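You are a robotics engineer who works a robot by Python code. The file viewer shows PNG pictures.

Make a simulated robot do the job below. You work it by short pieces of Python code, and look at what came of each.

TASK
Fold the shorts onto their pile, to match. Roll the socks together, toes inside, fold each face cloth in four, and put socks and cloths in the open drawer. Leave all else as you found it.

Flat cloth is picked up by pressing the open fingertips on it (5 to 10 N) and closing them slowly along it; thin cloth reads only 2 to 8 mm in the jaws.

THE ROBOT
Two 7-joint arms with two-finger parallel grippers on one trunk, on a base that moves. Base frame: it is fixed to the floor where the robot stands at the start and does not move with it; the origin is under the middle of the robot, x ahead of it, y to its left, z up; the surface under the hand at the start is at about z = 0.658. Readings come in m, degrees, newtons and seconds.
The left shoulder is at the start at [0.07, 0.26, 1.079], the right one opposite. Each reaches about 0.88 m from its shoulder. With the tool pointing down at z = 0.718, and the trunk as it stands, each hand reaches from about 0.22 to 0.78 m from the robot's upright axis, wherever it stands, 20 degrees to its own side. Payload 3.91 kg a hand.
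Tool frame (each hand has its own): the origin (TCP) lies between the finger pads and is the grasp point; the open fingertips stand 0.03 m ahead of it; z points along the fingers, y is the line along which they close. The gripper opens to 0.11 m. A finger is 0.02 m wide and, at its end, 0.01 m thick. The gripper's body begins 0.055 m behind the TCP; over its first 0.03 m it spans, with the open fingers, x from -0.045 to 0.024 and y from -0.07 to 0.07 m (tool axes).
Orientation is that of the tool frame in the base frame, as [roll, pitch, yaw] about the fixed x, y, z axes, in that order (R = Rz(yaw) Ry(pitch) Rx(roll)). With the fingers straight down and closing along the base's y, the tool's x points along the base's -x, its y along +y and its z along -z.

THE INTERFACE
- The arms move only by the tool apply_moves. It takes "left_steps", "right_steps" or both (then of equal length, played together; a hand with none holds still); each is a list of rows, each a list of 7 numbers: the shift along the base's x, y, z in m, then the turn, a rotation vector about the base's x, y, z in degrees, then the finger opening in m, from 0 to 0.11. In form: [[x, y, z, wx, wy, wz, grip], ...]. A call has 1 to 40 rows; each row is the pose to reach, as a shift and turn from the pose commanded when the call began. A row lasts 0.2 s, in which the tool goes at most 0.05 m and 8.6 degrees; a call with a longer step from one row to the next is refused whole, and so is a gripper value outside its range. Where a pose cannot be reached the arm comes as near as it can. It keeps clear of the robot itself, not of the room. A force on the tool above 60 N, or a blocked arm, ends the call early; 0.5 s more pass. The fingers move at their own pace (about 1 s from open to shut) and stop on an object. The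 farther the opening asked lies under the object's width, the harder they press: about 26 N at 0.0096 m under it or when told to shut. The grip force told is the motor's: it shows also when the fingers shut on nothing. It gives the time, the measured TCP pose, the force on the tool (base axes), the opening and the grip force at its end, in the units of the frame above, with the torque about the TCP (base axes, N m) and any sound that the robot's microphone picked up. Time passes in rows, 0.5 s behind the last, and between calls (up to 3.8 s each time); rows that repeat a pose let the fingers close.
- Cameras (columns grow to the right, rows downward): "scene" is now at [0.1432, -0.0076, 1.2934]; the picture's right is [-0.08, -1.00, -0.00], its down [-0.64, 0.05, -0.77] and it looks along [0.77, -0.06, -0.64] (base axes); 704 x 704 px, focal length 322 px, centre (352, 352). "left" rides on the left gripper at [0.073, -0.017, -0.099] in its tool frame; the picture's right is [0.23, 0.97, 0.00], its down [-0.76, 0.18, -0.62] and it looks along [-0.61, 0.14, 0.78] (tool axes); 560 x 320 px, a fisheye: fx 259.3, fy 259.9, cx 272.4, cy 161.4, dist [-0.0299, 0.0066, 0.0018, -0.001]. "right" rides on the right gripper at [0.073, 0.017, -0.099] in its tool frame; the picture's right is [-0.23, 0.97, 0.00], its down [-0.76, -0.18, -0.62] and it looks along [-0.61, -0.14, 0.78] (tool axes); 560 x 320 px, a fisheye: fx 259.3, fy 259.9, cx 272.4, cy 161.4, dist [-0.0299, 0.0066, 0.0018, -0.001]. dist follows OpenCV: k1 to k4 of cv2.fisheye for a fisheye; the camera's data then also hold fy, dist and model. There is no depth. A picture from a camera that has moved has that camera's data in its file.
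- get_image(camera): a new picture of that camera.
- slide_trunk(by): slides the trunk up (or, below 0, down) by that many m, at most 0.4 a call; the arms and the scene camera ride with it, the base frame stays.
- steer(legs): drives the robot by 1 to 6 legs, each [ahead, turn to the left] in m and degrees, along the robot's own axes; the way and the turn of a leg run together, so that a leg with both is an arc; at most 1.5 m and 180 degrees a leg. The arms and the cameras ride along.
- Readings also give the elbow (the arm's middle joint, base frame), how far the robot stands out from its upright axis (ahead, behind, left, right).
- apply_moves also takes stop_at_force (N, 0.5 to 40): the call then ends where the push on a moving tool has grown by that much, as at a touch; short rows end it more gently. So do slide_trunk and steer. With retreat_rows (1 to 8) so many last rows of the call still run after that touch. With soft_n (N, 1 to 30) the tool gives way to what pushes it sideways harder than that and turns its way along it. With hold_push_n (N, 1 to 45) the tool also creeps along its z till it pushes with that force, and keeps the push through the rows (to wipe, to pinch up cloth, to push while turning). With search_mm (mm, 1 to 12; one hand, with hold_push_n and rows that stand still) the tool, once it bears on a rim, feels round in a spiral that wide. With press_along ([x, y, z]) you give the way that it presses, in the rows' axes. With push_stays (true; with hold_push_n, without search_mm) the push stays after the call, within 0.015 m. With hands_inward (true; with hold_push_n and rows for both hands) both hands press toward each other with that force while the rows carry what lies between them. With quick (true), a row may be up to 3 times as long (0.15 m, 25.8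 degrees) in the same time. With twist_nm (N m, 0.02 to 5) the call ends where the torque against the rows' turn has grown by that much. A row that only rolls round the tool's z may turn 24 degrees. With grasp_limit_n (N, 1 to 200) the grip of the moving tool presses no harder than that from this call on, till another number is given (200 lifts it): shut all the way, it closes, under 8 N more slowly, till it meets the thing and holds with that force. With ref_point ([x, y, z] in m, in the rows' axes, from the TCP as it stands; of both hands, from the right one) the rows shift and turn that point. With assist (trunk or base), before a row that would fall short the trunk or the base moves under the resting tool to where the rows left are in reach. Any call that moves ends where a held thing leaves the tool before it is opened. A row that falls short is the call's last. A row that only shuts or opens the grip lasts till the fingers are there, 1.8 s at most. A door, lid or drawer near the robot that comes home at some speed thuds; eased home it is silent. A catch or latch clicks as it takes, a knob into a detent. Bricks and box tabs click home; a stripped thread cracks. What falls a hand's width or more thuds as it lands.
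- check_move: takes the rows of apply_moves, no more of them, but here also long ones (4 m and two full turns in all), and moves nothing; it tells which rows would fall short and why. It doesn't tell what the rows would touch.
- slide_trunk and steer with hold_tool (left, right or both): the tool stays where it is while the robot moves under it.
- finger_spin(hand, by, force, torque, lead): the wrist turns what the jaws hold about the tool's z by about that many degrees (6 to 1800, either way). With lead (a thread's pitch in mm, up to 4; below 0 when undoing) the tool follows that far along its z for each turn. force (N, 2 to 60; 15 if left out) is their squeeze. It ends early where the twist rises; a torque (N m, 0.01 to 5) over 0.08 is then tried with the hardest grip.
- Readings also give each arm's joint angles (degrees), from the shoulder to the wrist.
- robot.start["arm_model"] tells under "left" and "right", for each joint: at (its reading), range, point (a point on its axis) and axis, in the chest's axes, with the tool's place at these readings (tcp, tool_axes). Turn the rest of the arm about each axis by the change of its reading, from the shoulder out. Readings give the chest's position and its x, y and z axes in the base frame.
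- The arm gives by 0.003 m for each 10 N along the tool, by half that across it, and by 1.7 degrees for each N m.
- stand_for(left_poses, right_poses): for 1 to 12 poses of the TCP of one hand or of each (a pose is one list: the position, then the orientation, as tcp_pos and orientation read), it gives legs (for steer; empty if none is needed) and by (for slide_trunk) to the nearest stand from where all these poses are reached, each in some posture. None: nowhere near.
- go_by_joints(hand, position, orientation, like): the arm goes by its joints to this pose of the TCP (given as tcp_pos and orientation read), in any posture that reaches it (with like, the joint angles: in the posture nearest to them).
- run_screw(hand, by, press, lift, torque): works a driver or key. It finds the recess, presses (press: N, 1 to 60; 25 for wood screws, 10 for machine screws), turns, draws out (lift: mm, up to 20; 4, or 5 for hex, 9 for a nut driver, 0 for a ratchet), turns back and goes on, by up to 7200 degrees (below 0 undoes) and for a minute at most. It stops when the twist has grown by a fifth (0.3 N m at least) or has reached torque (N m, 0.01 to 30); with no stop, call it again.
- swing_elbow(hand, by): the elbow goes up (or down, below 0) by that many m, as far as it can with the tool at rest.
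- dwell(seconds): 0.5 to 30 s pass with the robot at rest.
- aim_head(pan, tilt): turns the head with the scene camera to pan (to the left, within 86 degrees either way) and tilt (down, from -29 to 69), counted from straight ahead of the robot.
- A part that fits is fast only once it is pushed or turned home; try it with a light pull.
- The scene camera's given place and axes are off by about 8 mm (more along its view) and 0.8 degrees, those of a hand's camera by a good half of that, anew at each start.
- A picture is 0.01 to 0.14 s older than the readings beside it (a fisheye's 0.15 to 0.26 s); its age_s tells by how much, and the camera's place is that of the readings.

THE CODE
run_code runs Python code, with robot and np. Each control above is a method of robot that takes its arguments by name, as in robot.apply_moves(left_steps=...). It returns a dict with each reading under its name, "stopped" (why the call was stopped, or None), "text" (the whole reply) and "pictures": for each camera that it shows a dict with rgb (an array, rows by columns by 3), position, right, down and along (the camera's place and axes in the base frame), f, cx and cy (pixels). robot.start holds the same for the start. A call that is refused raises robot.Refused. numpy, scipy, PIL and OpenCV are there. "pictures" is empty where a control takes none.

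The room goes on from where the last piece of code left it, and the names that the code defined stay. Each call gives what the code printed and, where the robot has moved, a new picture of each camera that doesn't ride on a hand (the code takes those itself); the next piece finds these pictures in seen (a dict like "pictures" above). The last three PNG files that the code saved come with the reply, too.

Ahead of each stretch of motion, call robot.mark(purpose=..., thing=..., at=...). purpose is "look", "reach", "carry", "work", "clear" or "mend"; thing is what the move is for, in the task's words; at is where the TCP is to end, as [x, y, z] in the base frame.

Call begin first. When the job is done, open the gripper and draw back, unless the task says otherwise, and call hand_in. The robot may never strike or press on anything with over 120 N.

Request:
begin()

```text
The code runs in /workdir/runs/start0.
time: 0.0
left_tcp_pos: [0.5827, 0.1668, 0.9986]
left_orientation: [-179.9, 0.0, 179.9]
left_wrist_force: [0.0, 0.0, 0.0]
left_torque: [0.0, 0.0, 0.0]
left_grip_width: 0.1099
left_gripper_force: 0.1
left_joint angles: [125.1, 13.0, -120.7, 80.9, -74.4, 37.0, 153.6]
left_elbow: [0.386, 0.319, 1.282]
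right_tcp_pos: [0.4804, -0.312, 0.9917]
right_orientation: [-180.0, 0.0, 179.9]
right_wrist_force: [0.0, 0.0, 0.0]
right_torque: [0.0, 0.0, 0.0]
right_grip_width: 0.1099
right_gripper_force: 0.1
right_joint angles: [134.9, 39.0, -123.9, 111.5, -74.9, 30.1, 156.2]
right_elbow: [0.302, -0.478, 1.286]
trunk travel left (down, up): [-0.589, 0.351]
robot x, y, heading: [-0.0009, -0.0017, -0.1]
stands out: [0.64, 0.28, 0.4, 0.56]
chest position: [0.0002, -0.0001, 1.079]
chest axes: [[1.0, 0.0, -0.0002], [0.0, 1.0, 0.0001], [0.0002, -0.0001, 1.0]]
head pan, tilt: [-4.6, 39.7]
at 0 s; pictures: scene
```

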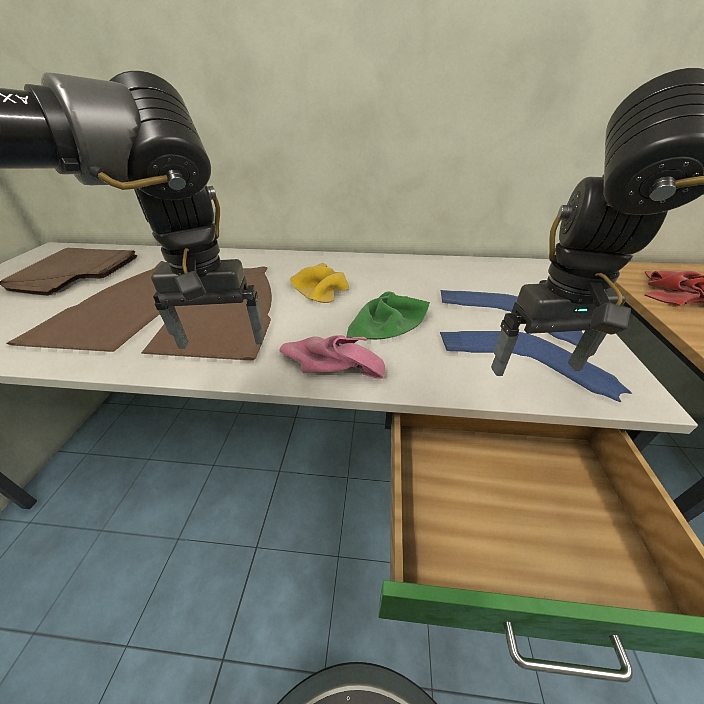

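```python
import numpy as np, cv2, json
from PIL import Image
print(robot.start.keys())
for k,v in robot.start.items():
    if k not in('pictures','text'): print(k, v)
P={}
for c in ['scene','left','right']:
    r=robot.get_image(camera=c)
    p=r['pictures'][c]
    P[c]=p
    print(c,{k:v for k,v in p.items() if k!='rgb'})
    im=Image.fromarray(p['rgb'])
    im=im.resize((im.width*2,im.height*2),Image.LANCZOS)
    im.save(f'{c}.png')
```

```text
dict_keys(['stopped', 'text', 'time', 'left_tcp_pos', 'left_orientation', 'left_wrist_force', 'left_torque', 'left_grip_width', 'left_gripper_force', 'left_joint angles', 'left_elbow', 'right_tcp_pos', 'right_orientation', 'right_wrist_force', 'right_torque', 'right_grip_width', 'right_gripper_force', 'right_joint angles', 'right_elbow', 'trunk travel left (down, up)', 'robot x, y, heading', 'stands out', 'chest position', 'chest axes', 'head pan, tilt', 'pictures', 'arm_model'])
stopped None
time 0.0
left_tcp_pos [0.5827, 0.1668, 0.9986]
left_orientation [-179.9, 0.0, 179.9]
left_wrist_force [0.0, 0.0, 0.0]
left_torque [0.0, 0.0, 0.0]
left_grip_width 0.1099
left_gripper_force 0.1
left_joint angles [125.1, 13.0, -120.7, 80.9, -74.4, 37.0, 153.6]
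left_elbow [0.386, 0.319, 1.282]
right_tcp_pos [0.4804, -0.312, 0.9917]
right_orientation [-180.0, 0.0, 179.9]
right_wrist_force [0.0, 0.0, 0.0]
right_torque [0.0, 0.0, 0.0]
right_grip_width 0.1099
right_gripper_force 0.1
right_joint angles [134.9, 39.0, -123.9, 111.5, -74.9, 30.1, 156.2]
right_elbow [0.302, -0.478, 1.286]
trunk travel left (down, up) [-0.589, 0.351]
robot x, y, heading [-0.0009, -0.0017, -0.1]
stands out [0.64, 0.28, 0.4, 0.56]
chest position [0.0002, -0.0001, 1.079]
chest axes [[1.0, 0.0, -0.0002], [0.0, 1.0, 0.0001], [0.0002, -0.0001, 1.0]]
head pan, tilt [-4.6, 39.7]
arm_model {'left': {'at': [125.13, 12.98, -120.72, 80.89, -74.36, 37.04, 153.64], 'range': [[-66.0, 170.0], [-23.0, 147.0], [-147.0, 147.0], [2.0, 144.0], [-84.0, 84.0], [-115.0, 115.0], [-172.0, 172.0]], 'point': [[0.0698, 0.1879, 0.0001], [0.0698, 0.2602, 0.0001], [0.1603, 0.2857, 0.0637], [0.3854, 0.3193, 0.2028], [0.5404, 0.1466, 0.1718], [0.5823, 0.1672, 0.1099], [0.5823, 0.1671, 0.0549]], 'axis': [[0.0, -1.0, 0.0001], [-0.5755, 0.0001, 0.8178], [-0.7969, -0.2247, -0.5608], [0.4009, 0.4978, -0.7691], [-0.7153, -0.3545, -0.6023], [-0.4432, 0.8964, -0.0013], [-0.0004, 0.0012, 1.0]], 'slides': [False, False, False, False, False, False, False], 'tcp': [0.5824, 0.167, -0.0801], 'tool_axes': [[-1.0, 0.001, -0.0004], [0.001, 1.0, -0.0012], [0.0004, -0.0012, -1.0]]}, 'right': {'at': [134.89, 38.98, -123.91, 111.47, -74.9, 30.07, 156.25], 'range': [[-66.0, 170.0], [-23.0, 147.0], [-147.0, 147.0], [2.0, 144.0], [-84.0, 84.0], [-115.0, 115.0], [-172.0, 172.0]], 'point': [[0.0698, -0.1877, 0.0001], [0.0698, -0.2601, 0.0001], [0.1323, -0.3315, 0.0624], [0.3018, -0.4781, 0.207], [0.4445, -0.2961, 0.1701], [0.4801, -0.3118, 0.103], [0.48, -0.3118, 0.048]], 'axis': [[0.0, -1.0, 0.0001], [0.7059, -0.0001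, -0.7083], [0.5506, -0.629, 0.5488], [-0.3373, 0.4338, 0.8355], [0.7919, -0.3492, 0.501], [0.4036, 0.9149, -0.0002], [-0.0001, -0.0002, -1.0]], 'slides': [False, False, False, False, False, False, False], 'tcp': [0.48, -0.3119, -0.087], 'tool_axes': [[-1.0, 0.0009, 0.0001], [0.0009, 1.0, -0.0002], [-0.0001, -0.0002, -1.0]]}}
scene {'position': array([ 0.1432, -0.0076,  1.2934]), 'right': array([-8.070e-02, -9.967e-01, -1.000e-04]), 'down': array([-0.6374,  0.0517, -0.7688]), 'along': array([ 0.7663, -0.062 , -0.6394]), 'f': 322.5, 'cx': 352.0, 'cy': 352.0, 'age_s': 0.032}
left {'position': array([0.5091, 0.1502, 1.0973]), 'right': array([-0.2254,  0.9743, -0.0015]), 'down': array([0.7617, 0.1773, 0.6232]), 'along': array([ 0.6074,  0.1393, -0.7821]), 'f': 259.3, 'cx': 272.4, 'cy': 161.4, 'fy': 259.9, 'dist': array([-0.0299,  0.0066,  0.0018, -0.001 ]), 'model': 'fisheye', 'age_s': 0.225}
right {'position': array([ 0.4075, -0.2943,  1.0906]), 'right': array([ 2.290e-01,  9.734e-01, -4.000e-04]), 'down': array([ 0.7615, -0.1788,  0.623 ]), 'along': array([ 0.6064, -0.143 , -0.7822]), 'f': 259.3, 'cx': 272.4, 'cy': 161.4, 'fy': 259.9, 'dist': array([-0.0299,  0.0066,  0.0018, -0.001 ]), 'model': 'fisheye', 'age_s': 0.173}
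at 0 s; pictures: scene.png, left.png, right.png
```

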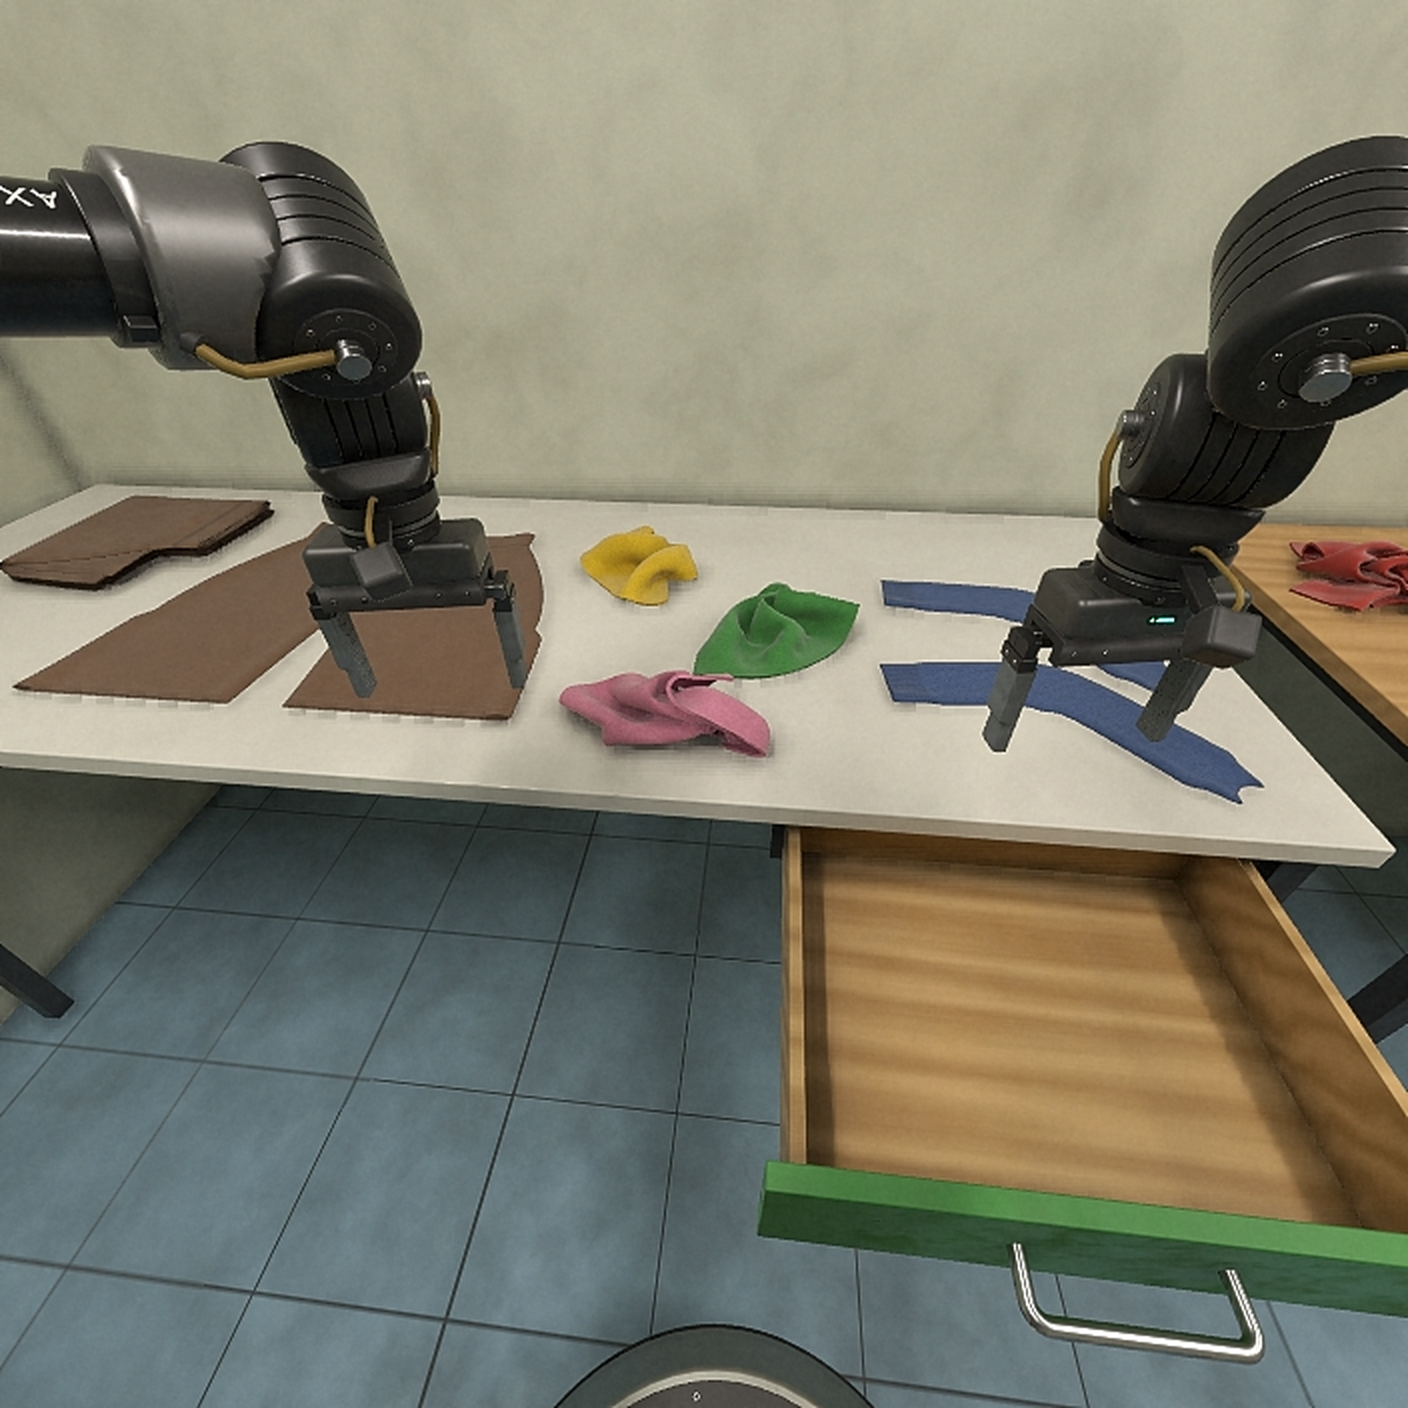

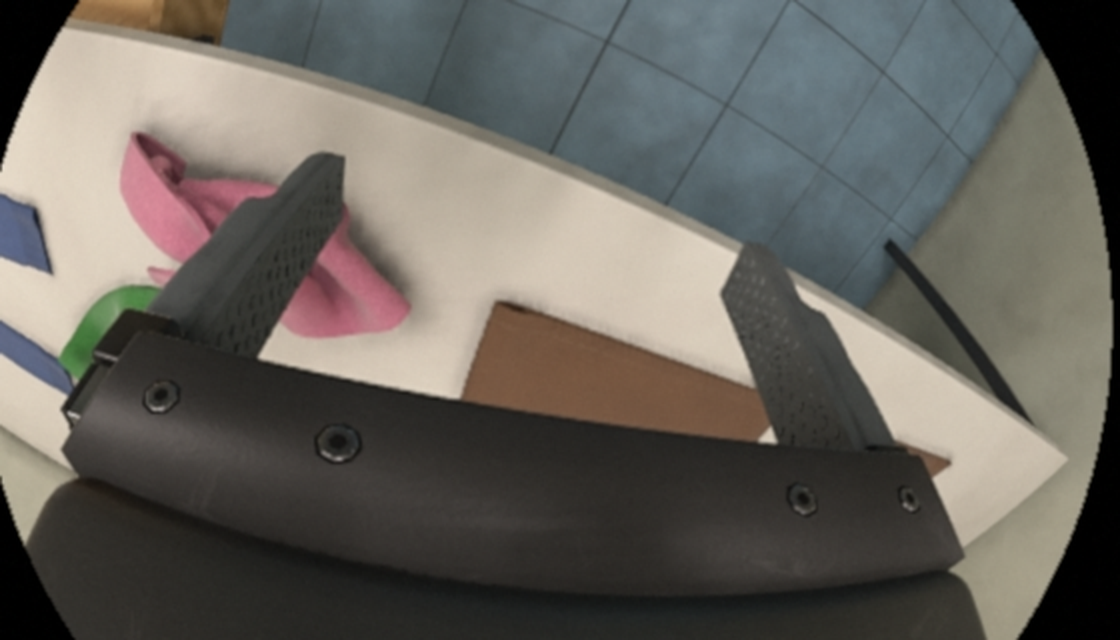

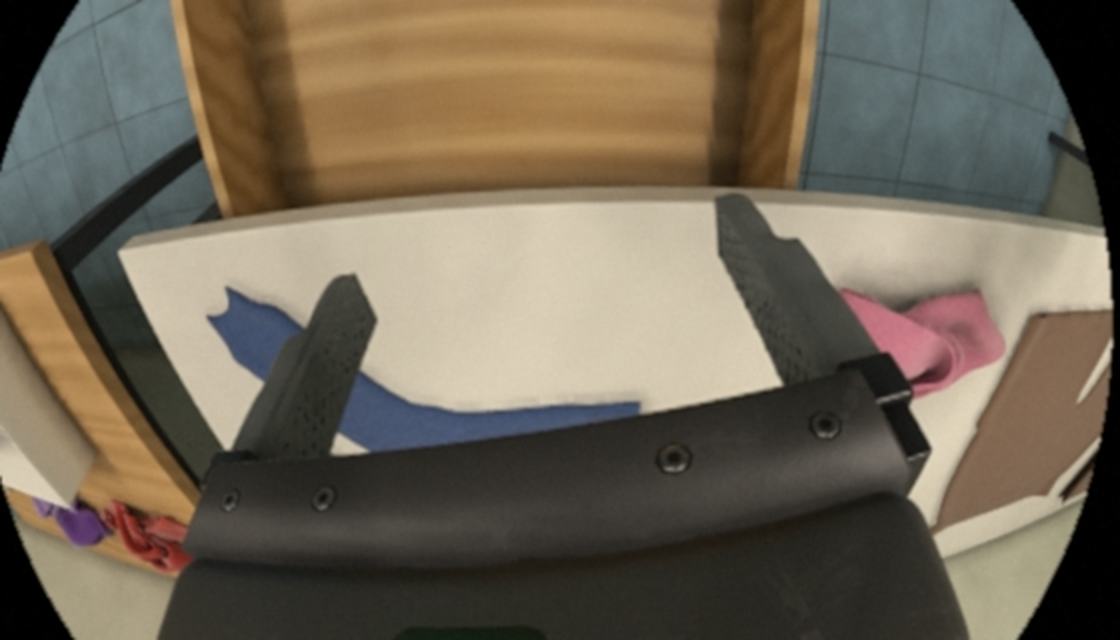

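```python
from scipy.spatial.transform import Rotation as Rot
from PIL import ImageDraw
ZT=0.658
def proj(p,X):
    X=np.asarray(X,float); d=X-np.array(p['position'])
    x=d@np.array(p['right']); y=d@np.array(p['down']); z=d@np.array(p['along'])
    if p.get('model')=='fisheye':
        r=np.hypot(x,y); th=np.arctan2(r,z); k=p['dist']
        td=th*(1+k[0]*th**2+k[1]*th**4+k[2]*th**6+k[3]*th**8)
        s=td/np.maximum(r,1e-9)
        u=p['f']*x*s+p['cx']; v=p['fy']*y*s+p['cy']
        bad=th>1.45
    else:
        u=p['f']*x/z+p['cx']; v=p['f']*y/z+p['cy']; bad=z<=0
    u=np.where(bad,-1e4,u); v=np.where(bad,-1e4,v)
    return np.stack([u,v],-1)
def ray(p,u,v):
    if p.get('model')=='fisheye':
        a=(u-p['cx'])/p['f']; b=(v-p['cy'])/p['fy']; td=np.hypot(a,b); k=p['dist']; th=td
        for _ in range(20): th=td/(1+k[0]*th**2+k[1]*th**4+k[2]*th**6+k[3]*th**8)
        s=np.sin(th)/max(td,1e-9); d=a*s*np.array(p['right'])+b*s*np.array(p['down'])+np.cos(th)*np.array(p['along'])
    else:
        d=(u-p['cx'])/p['f']*np.array(p['right'])+(v-p['cy'])/p['f']*np.array(p['down'])+np.array(p['along'])
    return d/np.linalg.norm(d)
def unp(p,u,v,z=None):
    z=ZT if z is None else z
    d=ray(p,u,v); o=np.array(p['position']); return o+d*(z-o[2])/d[2]
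def tri(*obs):
    A=np.zeros((3,3)); b=np.zeros(3)
    for p,u,v in obs:
        d=ray(p,u,v); M=np.eye(3)-np.outer(d,d); A+=M; b+=M@np.array(p['position'])
    X=np.linalg.solve(A,b)
    return X,[float(np.linalg.norm(np.cross(X-np.array(p['position']),ray(p,u,v)))) for p,u,v in obs]
def ortho(p,x0,x1,y0,y1,res=0.001,z=None,name=None,grid=0.05,pts=None):
    z=ZT if z is None else z
    xs=np.arange(x1,x0,-res); ys=np.arange(y1,y0,-res)
    X,Y=np.meshgrid(xs,ys,indexing='ij')
    uv=proj(p,np.stack([X,Y,np.full_like(X,z)],-1)).astype(np.float32)
    im=cv2.remap(p['rgb'],uv[...,0],uv[...,1],cv2.INTER_CUBIC)
    if name:
        I=Image.fromarray(im); d=ImageDraw.Draw(I,'RGBA')
        if grid:
            for x in np.arange(np.ceil(x0/grid-1e-6)*grid,x1,grid):
                r=(x1-x)/res; d.line([(0,r),(I.width,r)],fill=(0,0,0,45)); d.text((2,r-11),f'{x:.2f}',fill=(255,0,0,255))
            for y in np.arange(np.ceil(y0/grid-1e-6)*grid,y1,grid):
                c=(y1-y)/res; d.line([(c,0),(c,I.height)],fill=(0,0,0,45)); d.text((c+2,2),f'{y:.2f}',fill=(255,0,0,255))
        for q in (pts or []):
            c=(y1-q[1])/res; r=(x1-q[0])/res; d.ellipse([c-3,r-3,c+3,r+3],outline=(0,255,255,255))
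        I.save(name)
    return im
def crop(p,u0,v0,u1,v1,s,name):
    im=Image.fromarray(p['rgb'][v0:v1,u0:u1]).resize((int((u1-u0)*s),int((v1-v0)*s)),Image.BICUBIC); im.save(name)
def pic(c): return robot.get_image(camera=c)['pictures'][c]
def avgpic(c,n=4):
    ps=[pic(c) for _ in range(n)]
    p=dict(ps[-1]); p['rgb']=np.mean([q['rgb'].astype(float) for q in ps],0).round().astype(np.uint8); return p
S0=avgpic('scene')
ortho(S0,0.2,1.35,-0.9,1.3,res=0.0014,name='o.png',grid=0.1)
crop(S0,0,220,300,380,5,'c1.png')
crop(S0,260,240,460,400,6,'c2.png')
for n,(u,v) in dict(fr=(697,425),fl=(0,376),bl=(47,243),br=(540,259)).items(): print(n,unp(S0,u,v))
```

```text
fr [ 0.56159577 -0.87965897  0.658     ]
fl [0.87935442 0.93178185 0.658     ]
bl [1.91487865 1.43770644 0.658     ]
br [ 1.51674046 -1.00829762  0.658     ]
at 0 s; pictures: o.png, c1.png, c2.png
```

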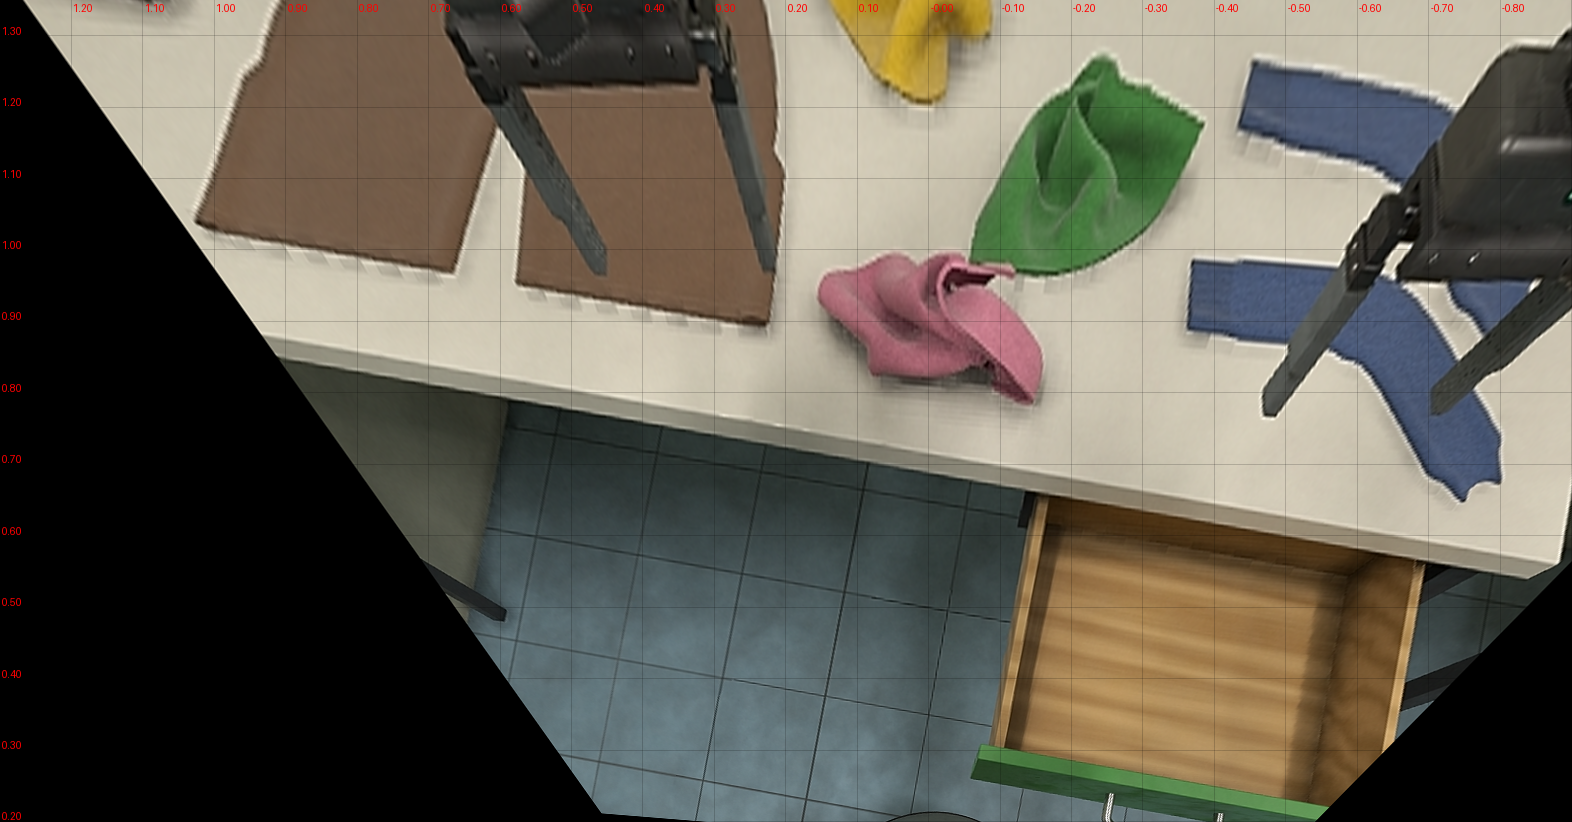

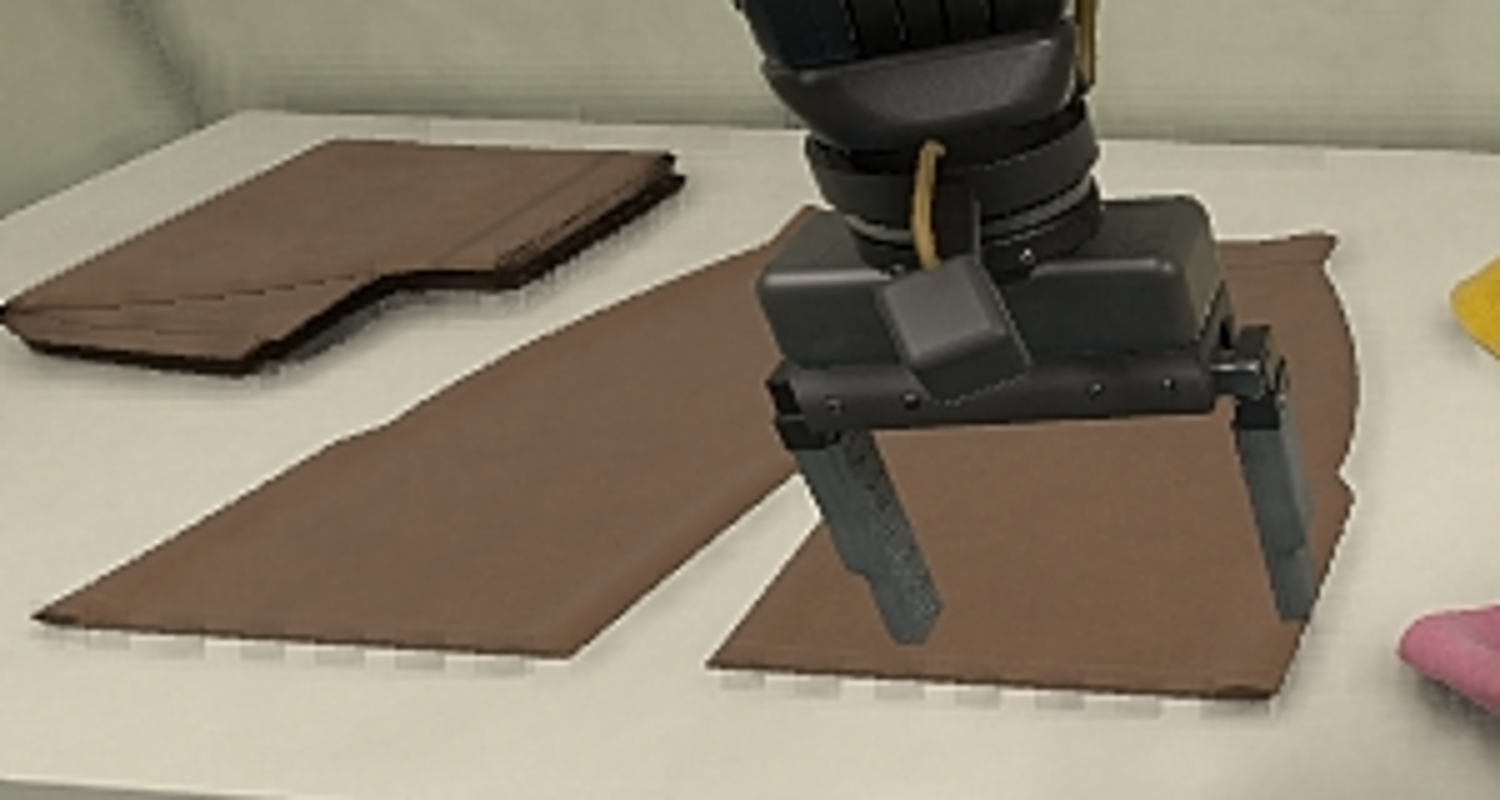

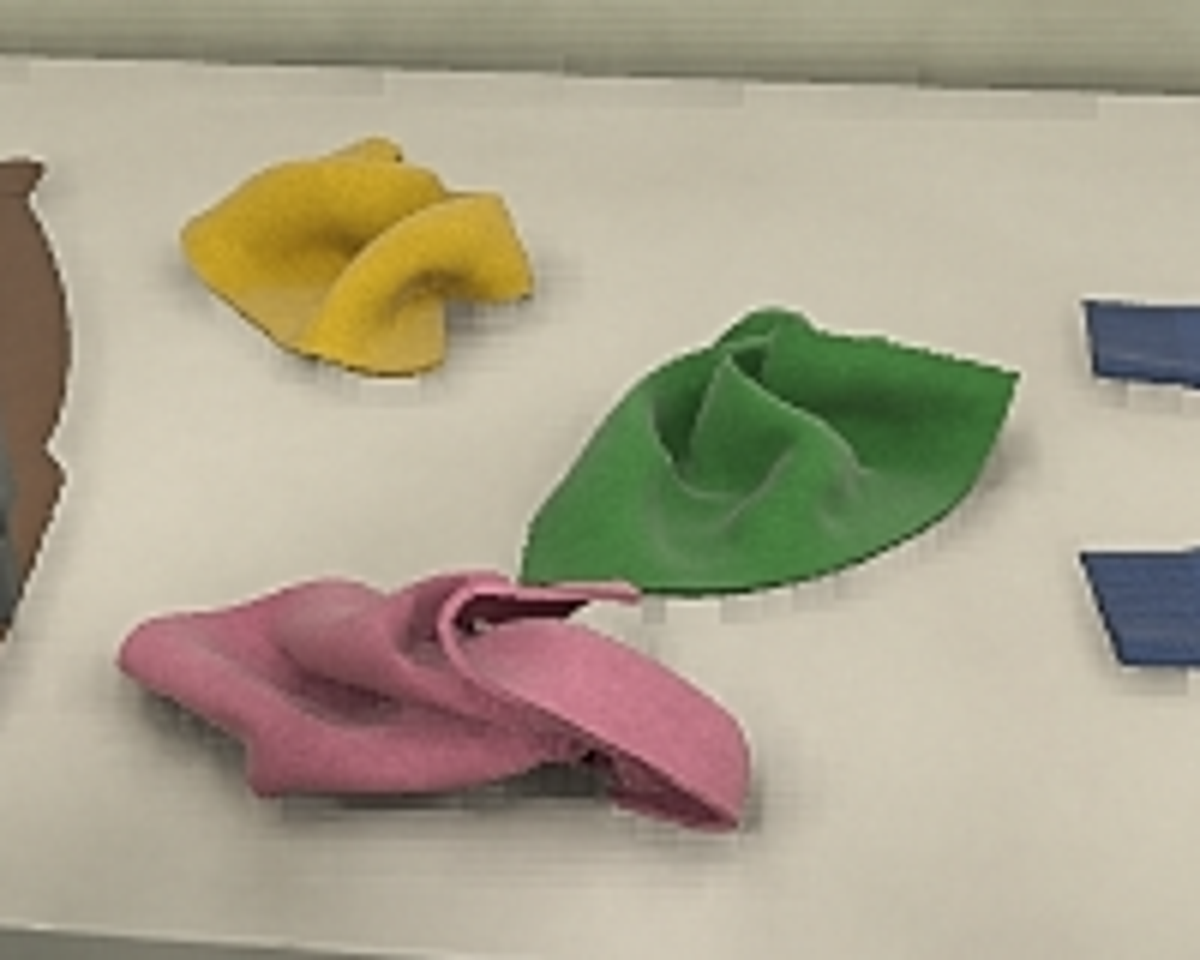

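```python
L0=avgpic('left'); R0=avgpic('right')
def h(u,v): return (u/2-0.25,v/2-0.25)
print(tri((S0,*h(1394,849)),(R0,*h(120,250))))
print(tri((S0,*h(1241,803)),(R0,*h(227,287))))
print(tri((S0,*h(1264,787)),(R0,*h(207,317))))
print(tri((S0,*h(893,701)),(R0,*h(640,402))))
print(tri((S0,*h(893,701)),(L0,*h(36,207))))
print(tri((S0,*h(510,718)),(L0,*h(497,302))))
print(tri((S0,*h(510,718)),(R0,*h(1030,314))))
print(tri((L0,*h(497,302)),(R0,*h(1030,314))))
print(tri((S0,*h(14,687)),(L0,*h(951,462))))
```

```text
(array([ 0.47645172, -0.69821488,  0.78843124]), [0.002096225748732958, 0.0020962257487328107])
(array([ 0.54641434, -0.59762337,  0.78620944]), [0.001276541162258555, 0.001276541162258675])
(array([ 0.57294314, -0.65000006,  0.77742537]), [0.0006239938934980298, 0.0006239938934978413])
(array([ 0.74103057, -0.28975302,  0.7882893 ]), [0.0029417100444330837, 0.002941710044433058])
(array([ 0.702845  , -0.27275524,  0.81573841]), [0.000962845141800414, 0.0009628451418006423])
(array([0.71862719, 0.16698506, 0.8106315 ]), [0.003034300611953483, 0.003034300611953363])
(array([0.7546711 , 0.1804254 , 0.78151465]), [0.002863015126518989, 0.0028630151265189264])
(array([0.74061355, 0.16484116, 0.79180605]), [0.004629503397902601, 0.004629503397902599])
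(array([0.84972866, 0.80613175, 0.79629788]), [0.004324769180646326, 0.004324769180646383])
at 0 s; pictures: none, as the robot has not moved
```

```python
ZT=0.79
ortho(S0,0.1,1.65,-0.9,1.3,res=0.0015,name='o.png',grid=0.1)
for n,(u,v) in dict(fr=(697,425),fl=(0,376),bl=(47,243),br=(540,259)).items(): print(n,unp(S0,u,v))
print(unp(L0,*h(1067,459)))
```

```text
fr [ 0.47467691 -0.69849469  0.79      ]
fl [0.72642338 0.73663171 0.79      ]
bl [1.54682454 1.13745392 0.79      ]
br [ 1.23139683 -0.80040954  0.79      ]
[0.8513365 1.3283261 0.79     ]
at 0 s; pictures: o.png
```

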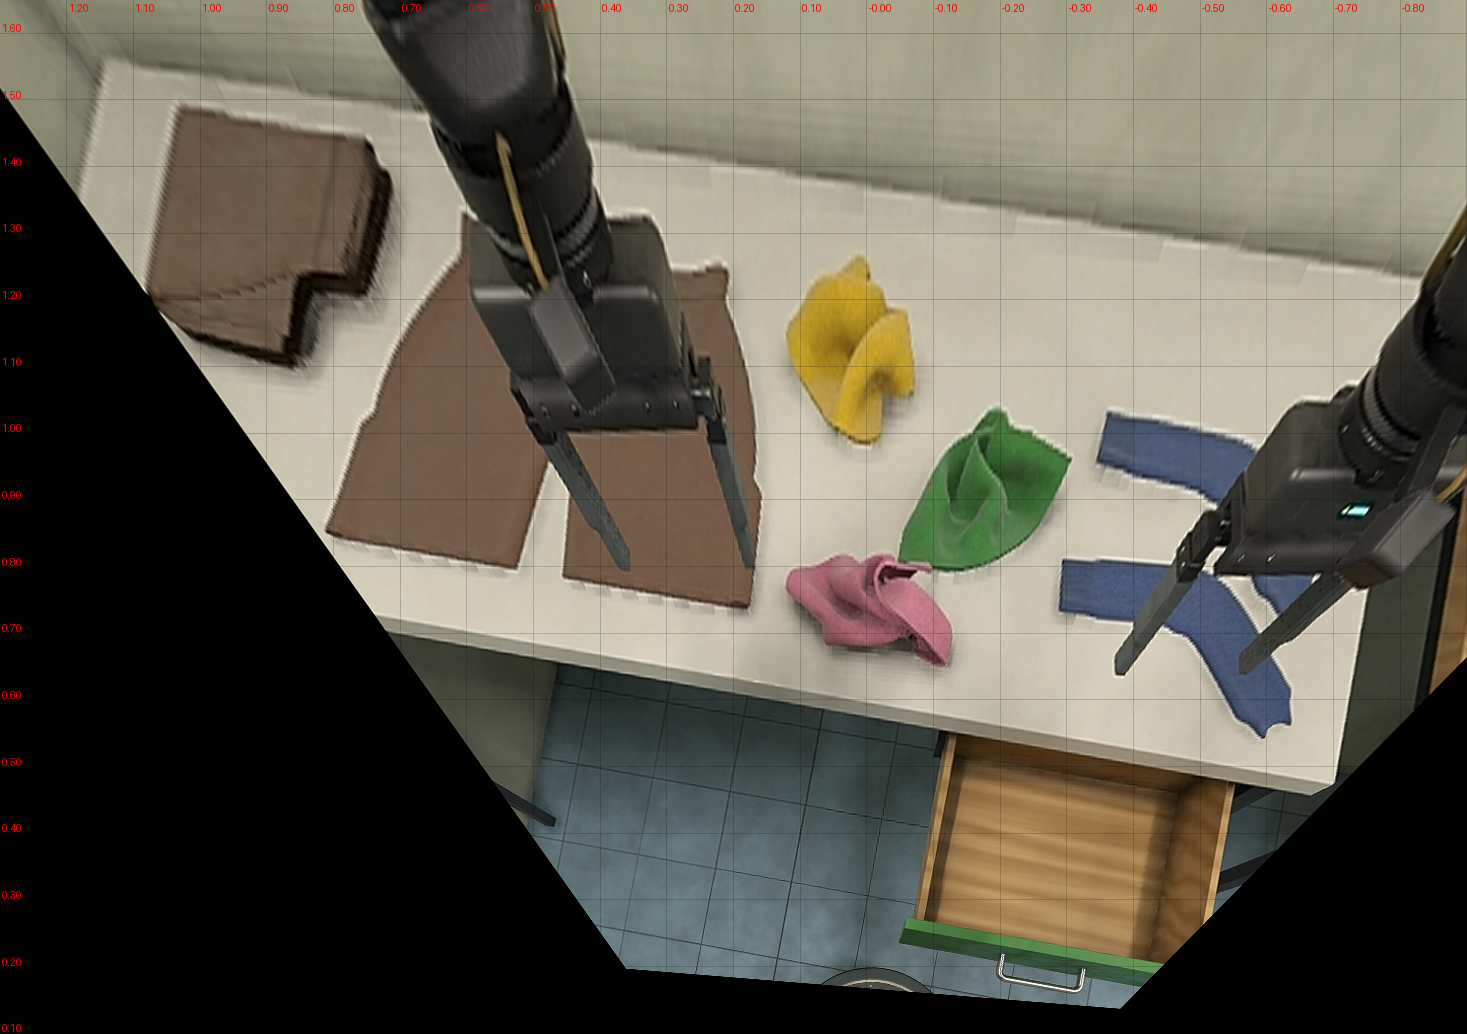

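```python
import time
robot.mark(purpose='look',thing='face cloths',at=[0.48,-0.312,0.992])
r=robot.aim_head(pan=-58,tilt=42)
print(r['text'])
S1=avgpic('scene')
print({k:v for k,v in S1.items() if k!='rgb'})
crop(S1,100,120,600,480,3,'c1.png')
```

```text
time: 1.6
left_tcp_pos: [0.5827, 0.1668, 0.9986]
left_orientation: [-179.9, 0.0, 179.9]
left_wrist_force: [0.1, -0.1, 0.0]
left_torque: [0.0, 0.01, 0.0]
left_grip_width: 0.1099
left_gripper_force: 0.1
left_joint angles: [125.1, 13.0, -120.7, 80.9, -74.4, 37.0, 153.6]
left_elbow: [0.386, 0.319, 1.282]
right_tcp_pos: [0.4804, -0.312, 0.9917]
right_orientation: [-180.0, 0.0, 180.0]
right_wrist_force: [0.0, 0.0, 0.0]
right_torque: [0.0, 0.0, 0.0]
right_grip_width: 0.1099
right_gripper_force: 0.0
right_joint angles: [134.9, 39.0, -123.9, 111.5, -74.9, 30.1, 156.2]
right_elbow: [0.302, -0.478, 1.286]
trunk travel left (down, up): [-0.589, 0.351]
robot x, y, heading: [-0.0009, -0.0017, -0.1]
stands out: [0.64, 0.28, 0.4, 0.56]
chest position: [0.0002, -0.0001, 1.079]
chest axes: [[1.0, 0.0, -0.0002], [0.0, 1.0, 0.0001], [0.0002, -0.0001, 1.0]]
head pan, tilt: [-57.9, 41.9]
{'position': array([ 0.0988, -0.0776,  1.2898]), 'right': array([-8.474e-01, -5.309e-01,  1.000e-04]), 'down': array([-0.355 ,  0.5665, -0.7436]), 'along': array([ 0.3948, -0.6302, -0.6686]), 'f': 322.5, 'cx': 352.0, 'cy': 352.0, 'age_s': 0.024}
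at 2 s; pictures: scene, c1.png
```

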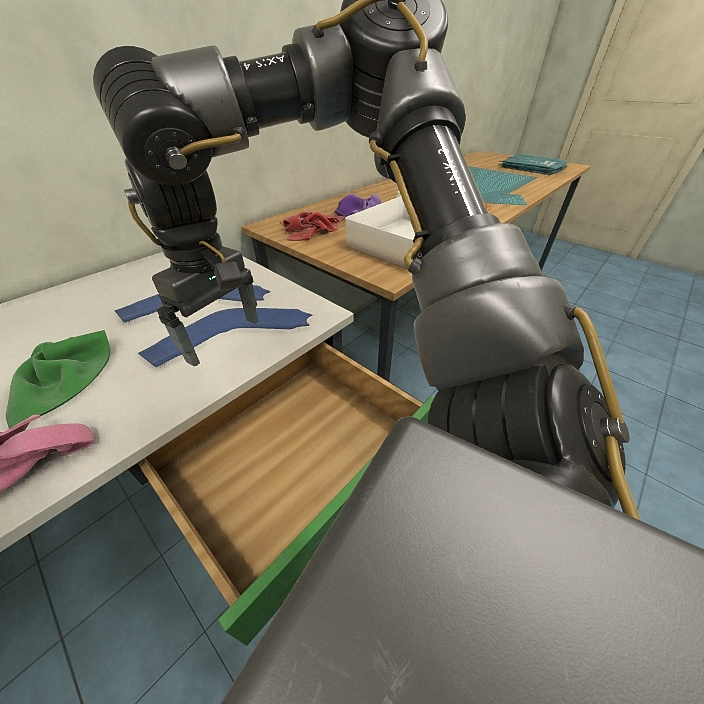

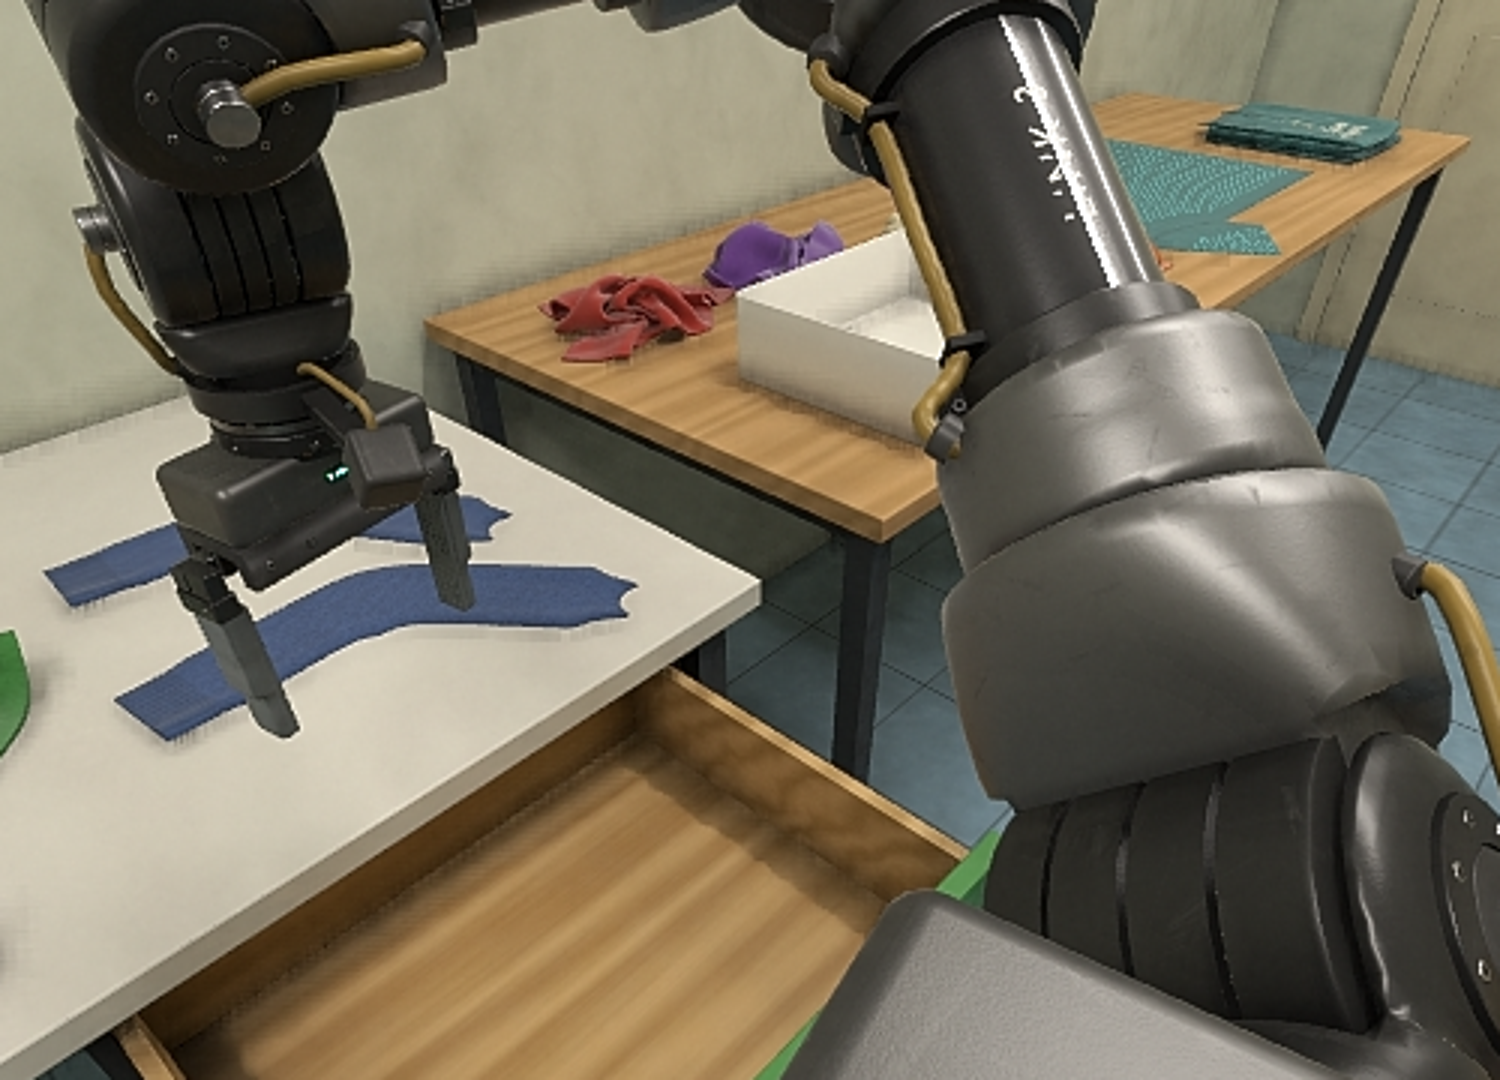

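```python
from scipy.optimize import least_squares
AM=robot.start['arm_model']
def rodr(a,t):
    K=np.array([[0,-a[2],a[1]],[a[2],0,-a[0]],[-a[1],a[0],0]]); return np.eye(3)+np.sin(t)*K+(1-np.cos(t))*K@K
MD={}
for hd in('left','right'):
    m=AM[hd]; ax=np.array(m['axis'],float); ax/=np.linalg.norm(ax,axis=1)[:,None]
    MD[hd]=dict(at=np.array(m['at']),rng=np.array(m['range']),pt=np.array(m['point']),ax=ax,tcp=np.array(m['tcp']),Rt=np.array(m['tool_axes']).T)
def fk(hd,q):
    m=MD[hd]; R=np.eye(3); t=np.zeros(3); pts=[]; axs=[]
    for i in range(7):
        pts.append(R@m['pt'][i]+t); axs.append(R@m['ax'][i])
        Ri=rodr(m['ax'][i],np.radians(q[i]-m['at'][i])); ti=m['pt'][i]-Ri@m['pt'][i]
        t=R@ti+t; R=R@Ri
    return R@m['tcp']+t,R@m['Rt'],np.array(pts),np.array(axs)
rng=np.random.default_rng(0)
for hd in ('left',):
    m=MD[hd]; best=0
    for q4 in (2,10,20,30,40):
      for q5 in (-80,-40,0,40,80):
        q=m['at'].copy(); q[3]=q4;q[4]=q5; p,R,pts,axs=fk(hd,q); print(q4,q5,round(np.linalg.norm(pts[5]-pts[1]),3),end=' | ')
      print()
# table frame
TH=np.radians(-9.9); TO=np.array([0.475,-0.698])
def T2B(u,v,z=None):
    c,s=np.cos(TH),np.sin(TH); xy=TO+np.array([c*u-s*v,s*u+c*v]); return xy if z is None else np.array([xy[0],xy[1],z])
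def B2T(p):
    c,s=np.cos(TH),np.sin(TH); d=np.array(p[:2])-TO; o=[c*d[0]+s*d[1],-s*d[0]+c*d[1]]
    return np.array(o+list(p[2:]))
for n,(u,v,z) in dict(hemL=(7,343.5,ZT),hemLi=(114,351,ZT),hemRi=(141,352.5,ZT),hemR=(255,359,ZT),wR=(267,267,ZT),wL=(161,261,ZT),leg=(28,506,0),bl=(47,243,ZT),br=(540,259,ZT),dr=(383,582,0.75)).items(): print(n,B2T(unp(S0,u,v,z)).round(3))
print(B2T(unp(L0,*h(1067,459))), B2T([0,0]))
print(robot.stand_for(left_poses=[list(T2B(0.13,1.535,0.82))+[180,0,170]],right_poses=[list(T2B(0.585,1.41,0.82))+[180,0,170]]))
```

```text
2 -80 0.63 | 2 -40 0.673 | 2 0 0.689 | 2 40 0.673 | 2 80 0.63 | 
10 -80 0.632 | 10 -40 0.675 | 10 0 0.691 | 10 40 0.675 | 10 80 0.632 | 
20 -80 0.63 | 20 -40 0.673 | 20 0 0.688 | 20 40 0.672 | 20 80 0.63 | 
30 -80 0.624 | 30 -40 0.665 | 30 0 0.681 | 30 40 0.665 | 30 80 0.624 | 
40 -80 0.614 | 40 -40 0.653 | 40 0 0.668 | 40 40 0.653 | 40 80 0.614 | 
hemL [0.111 1.548 0.79 ]
hemLi [0.107 1.26  0.79 ]
hemRi [0.108 1.191 0.79 ]
hemR [0.11  0.906 0.79 ]
wR [0.602 1.025 0.79 ]
wL [0.616 1.43  0.79 ]
leg [0.029 1.964 0.   ]
bl [0.74  1.992 0.79 ]
br [0.763 0.029 0.79 ]
dr [-0.299  0.592  0.75 ]
[0.02234817 2.06085593 0.79      ] [-0.58793344  0.60593999]
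{'stopped': None, 'text': 'legs: [[0.0, 41.2], [0.7973, 0.0], [0.0, -11.2]]\nby: 0.0', 'legs': [[0.0, 41.2], [0.7973, 0.0], [0.0, -11.2]], 'by': 0.0, 'pictures': {}}
at 2 s; pictures: scene
```

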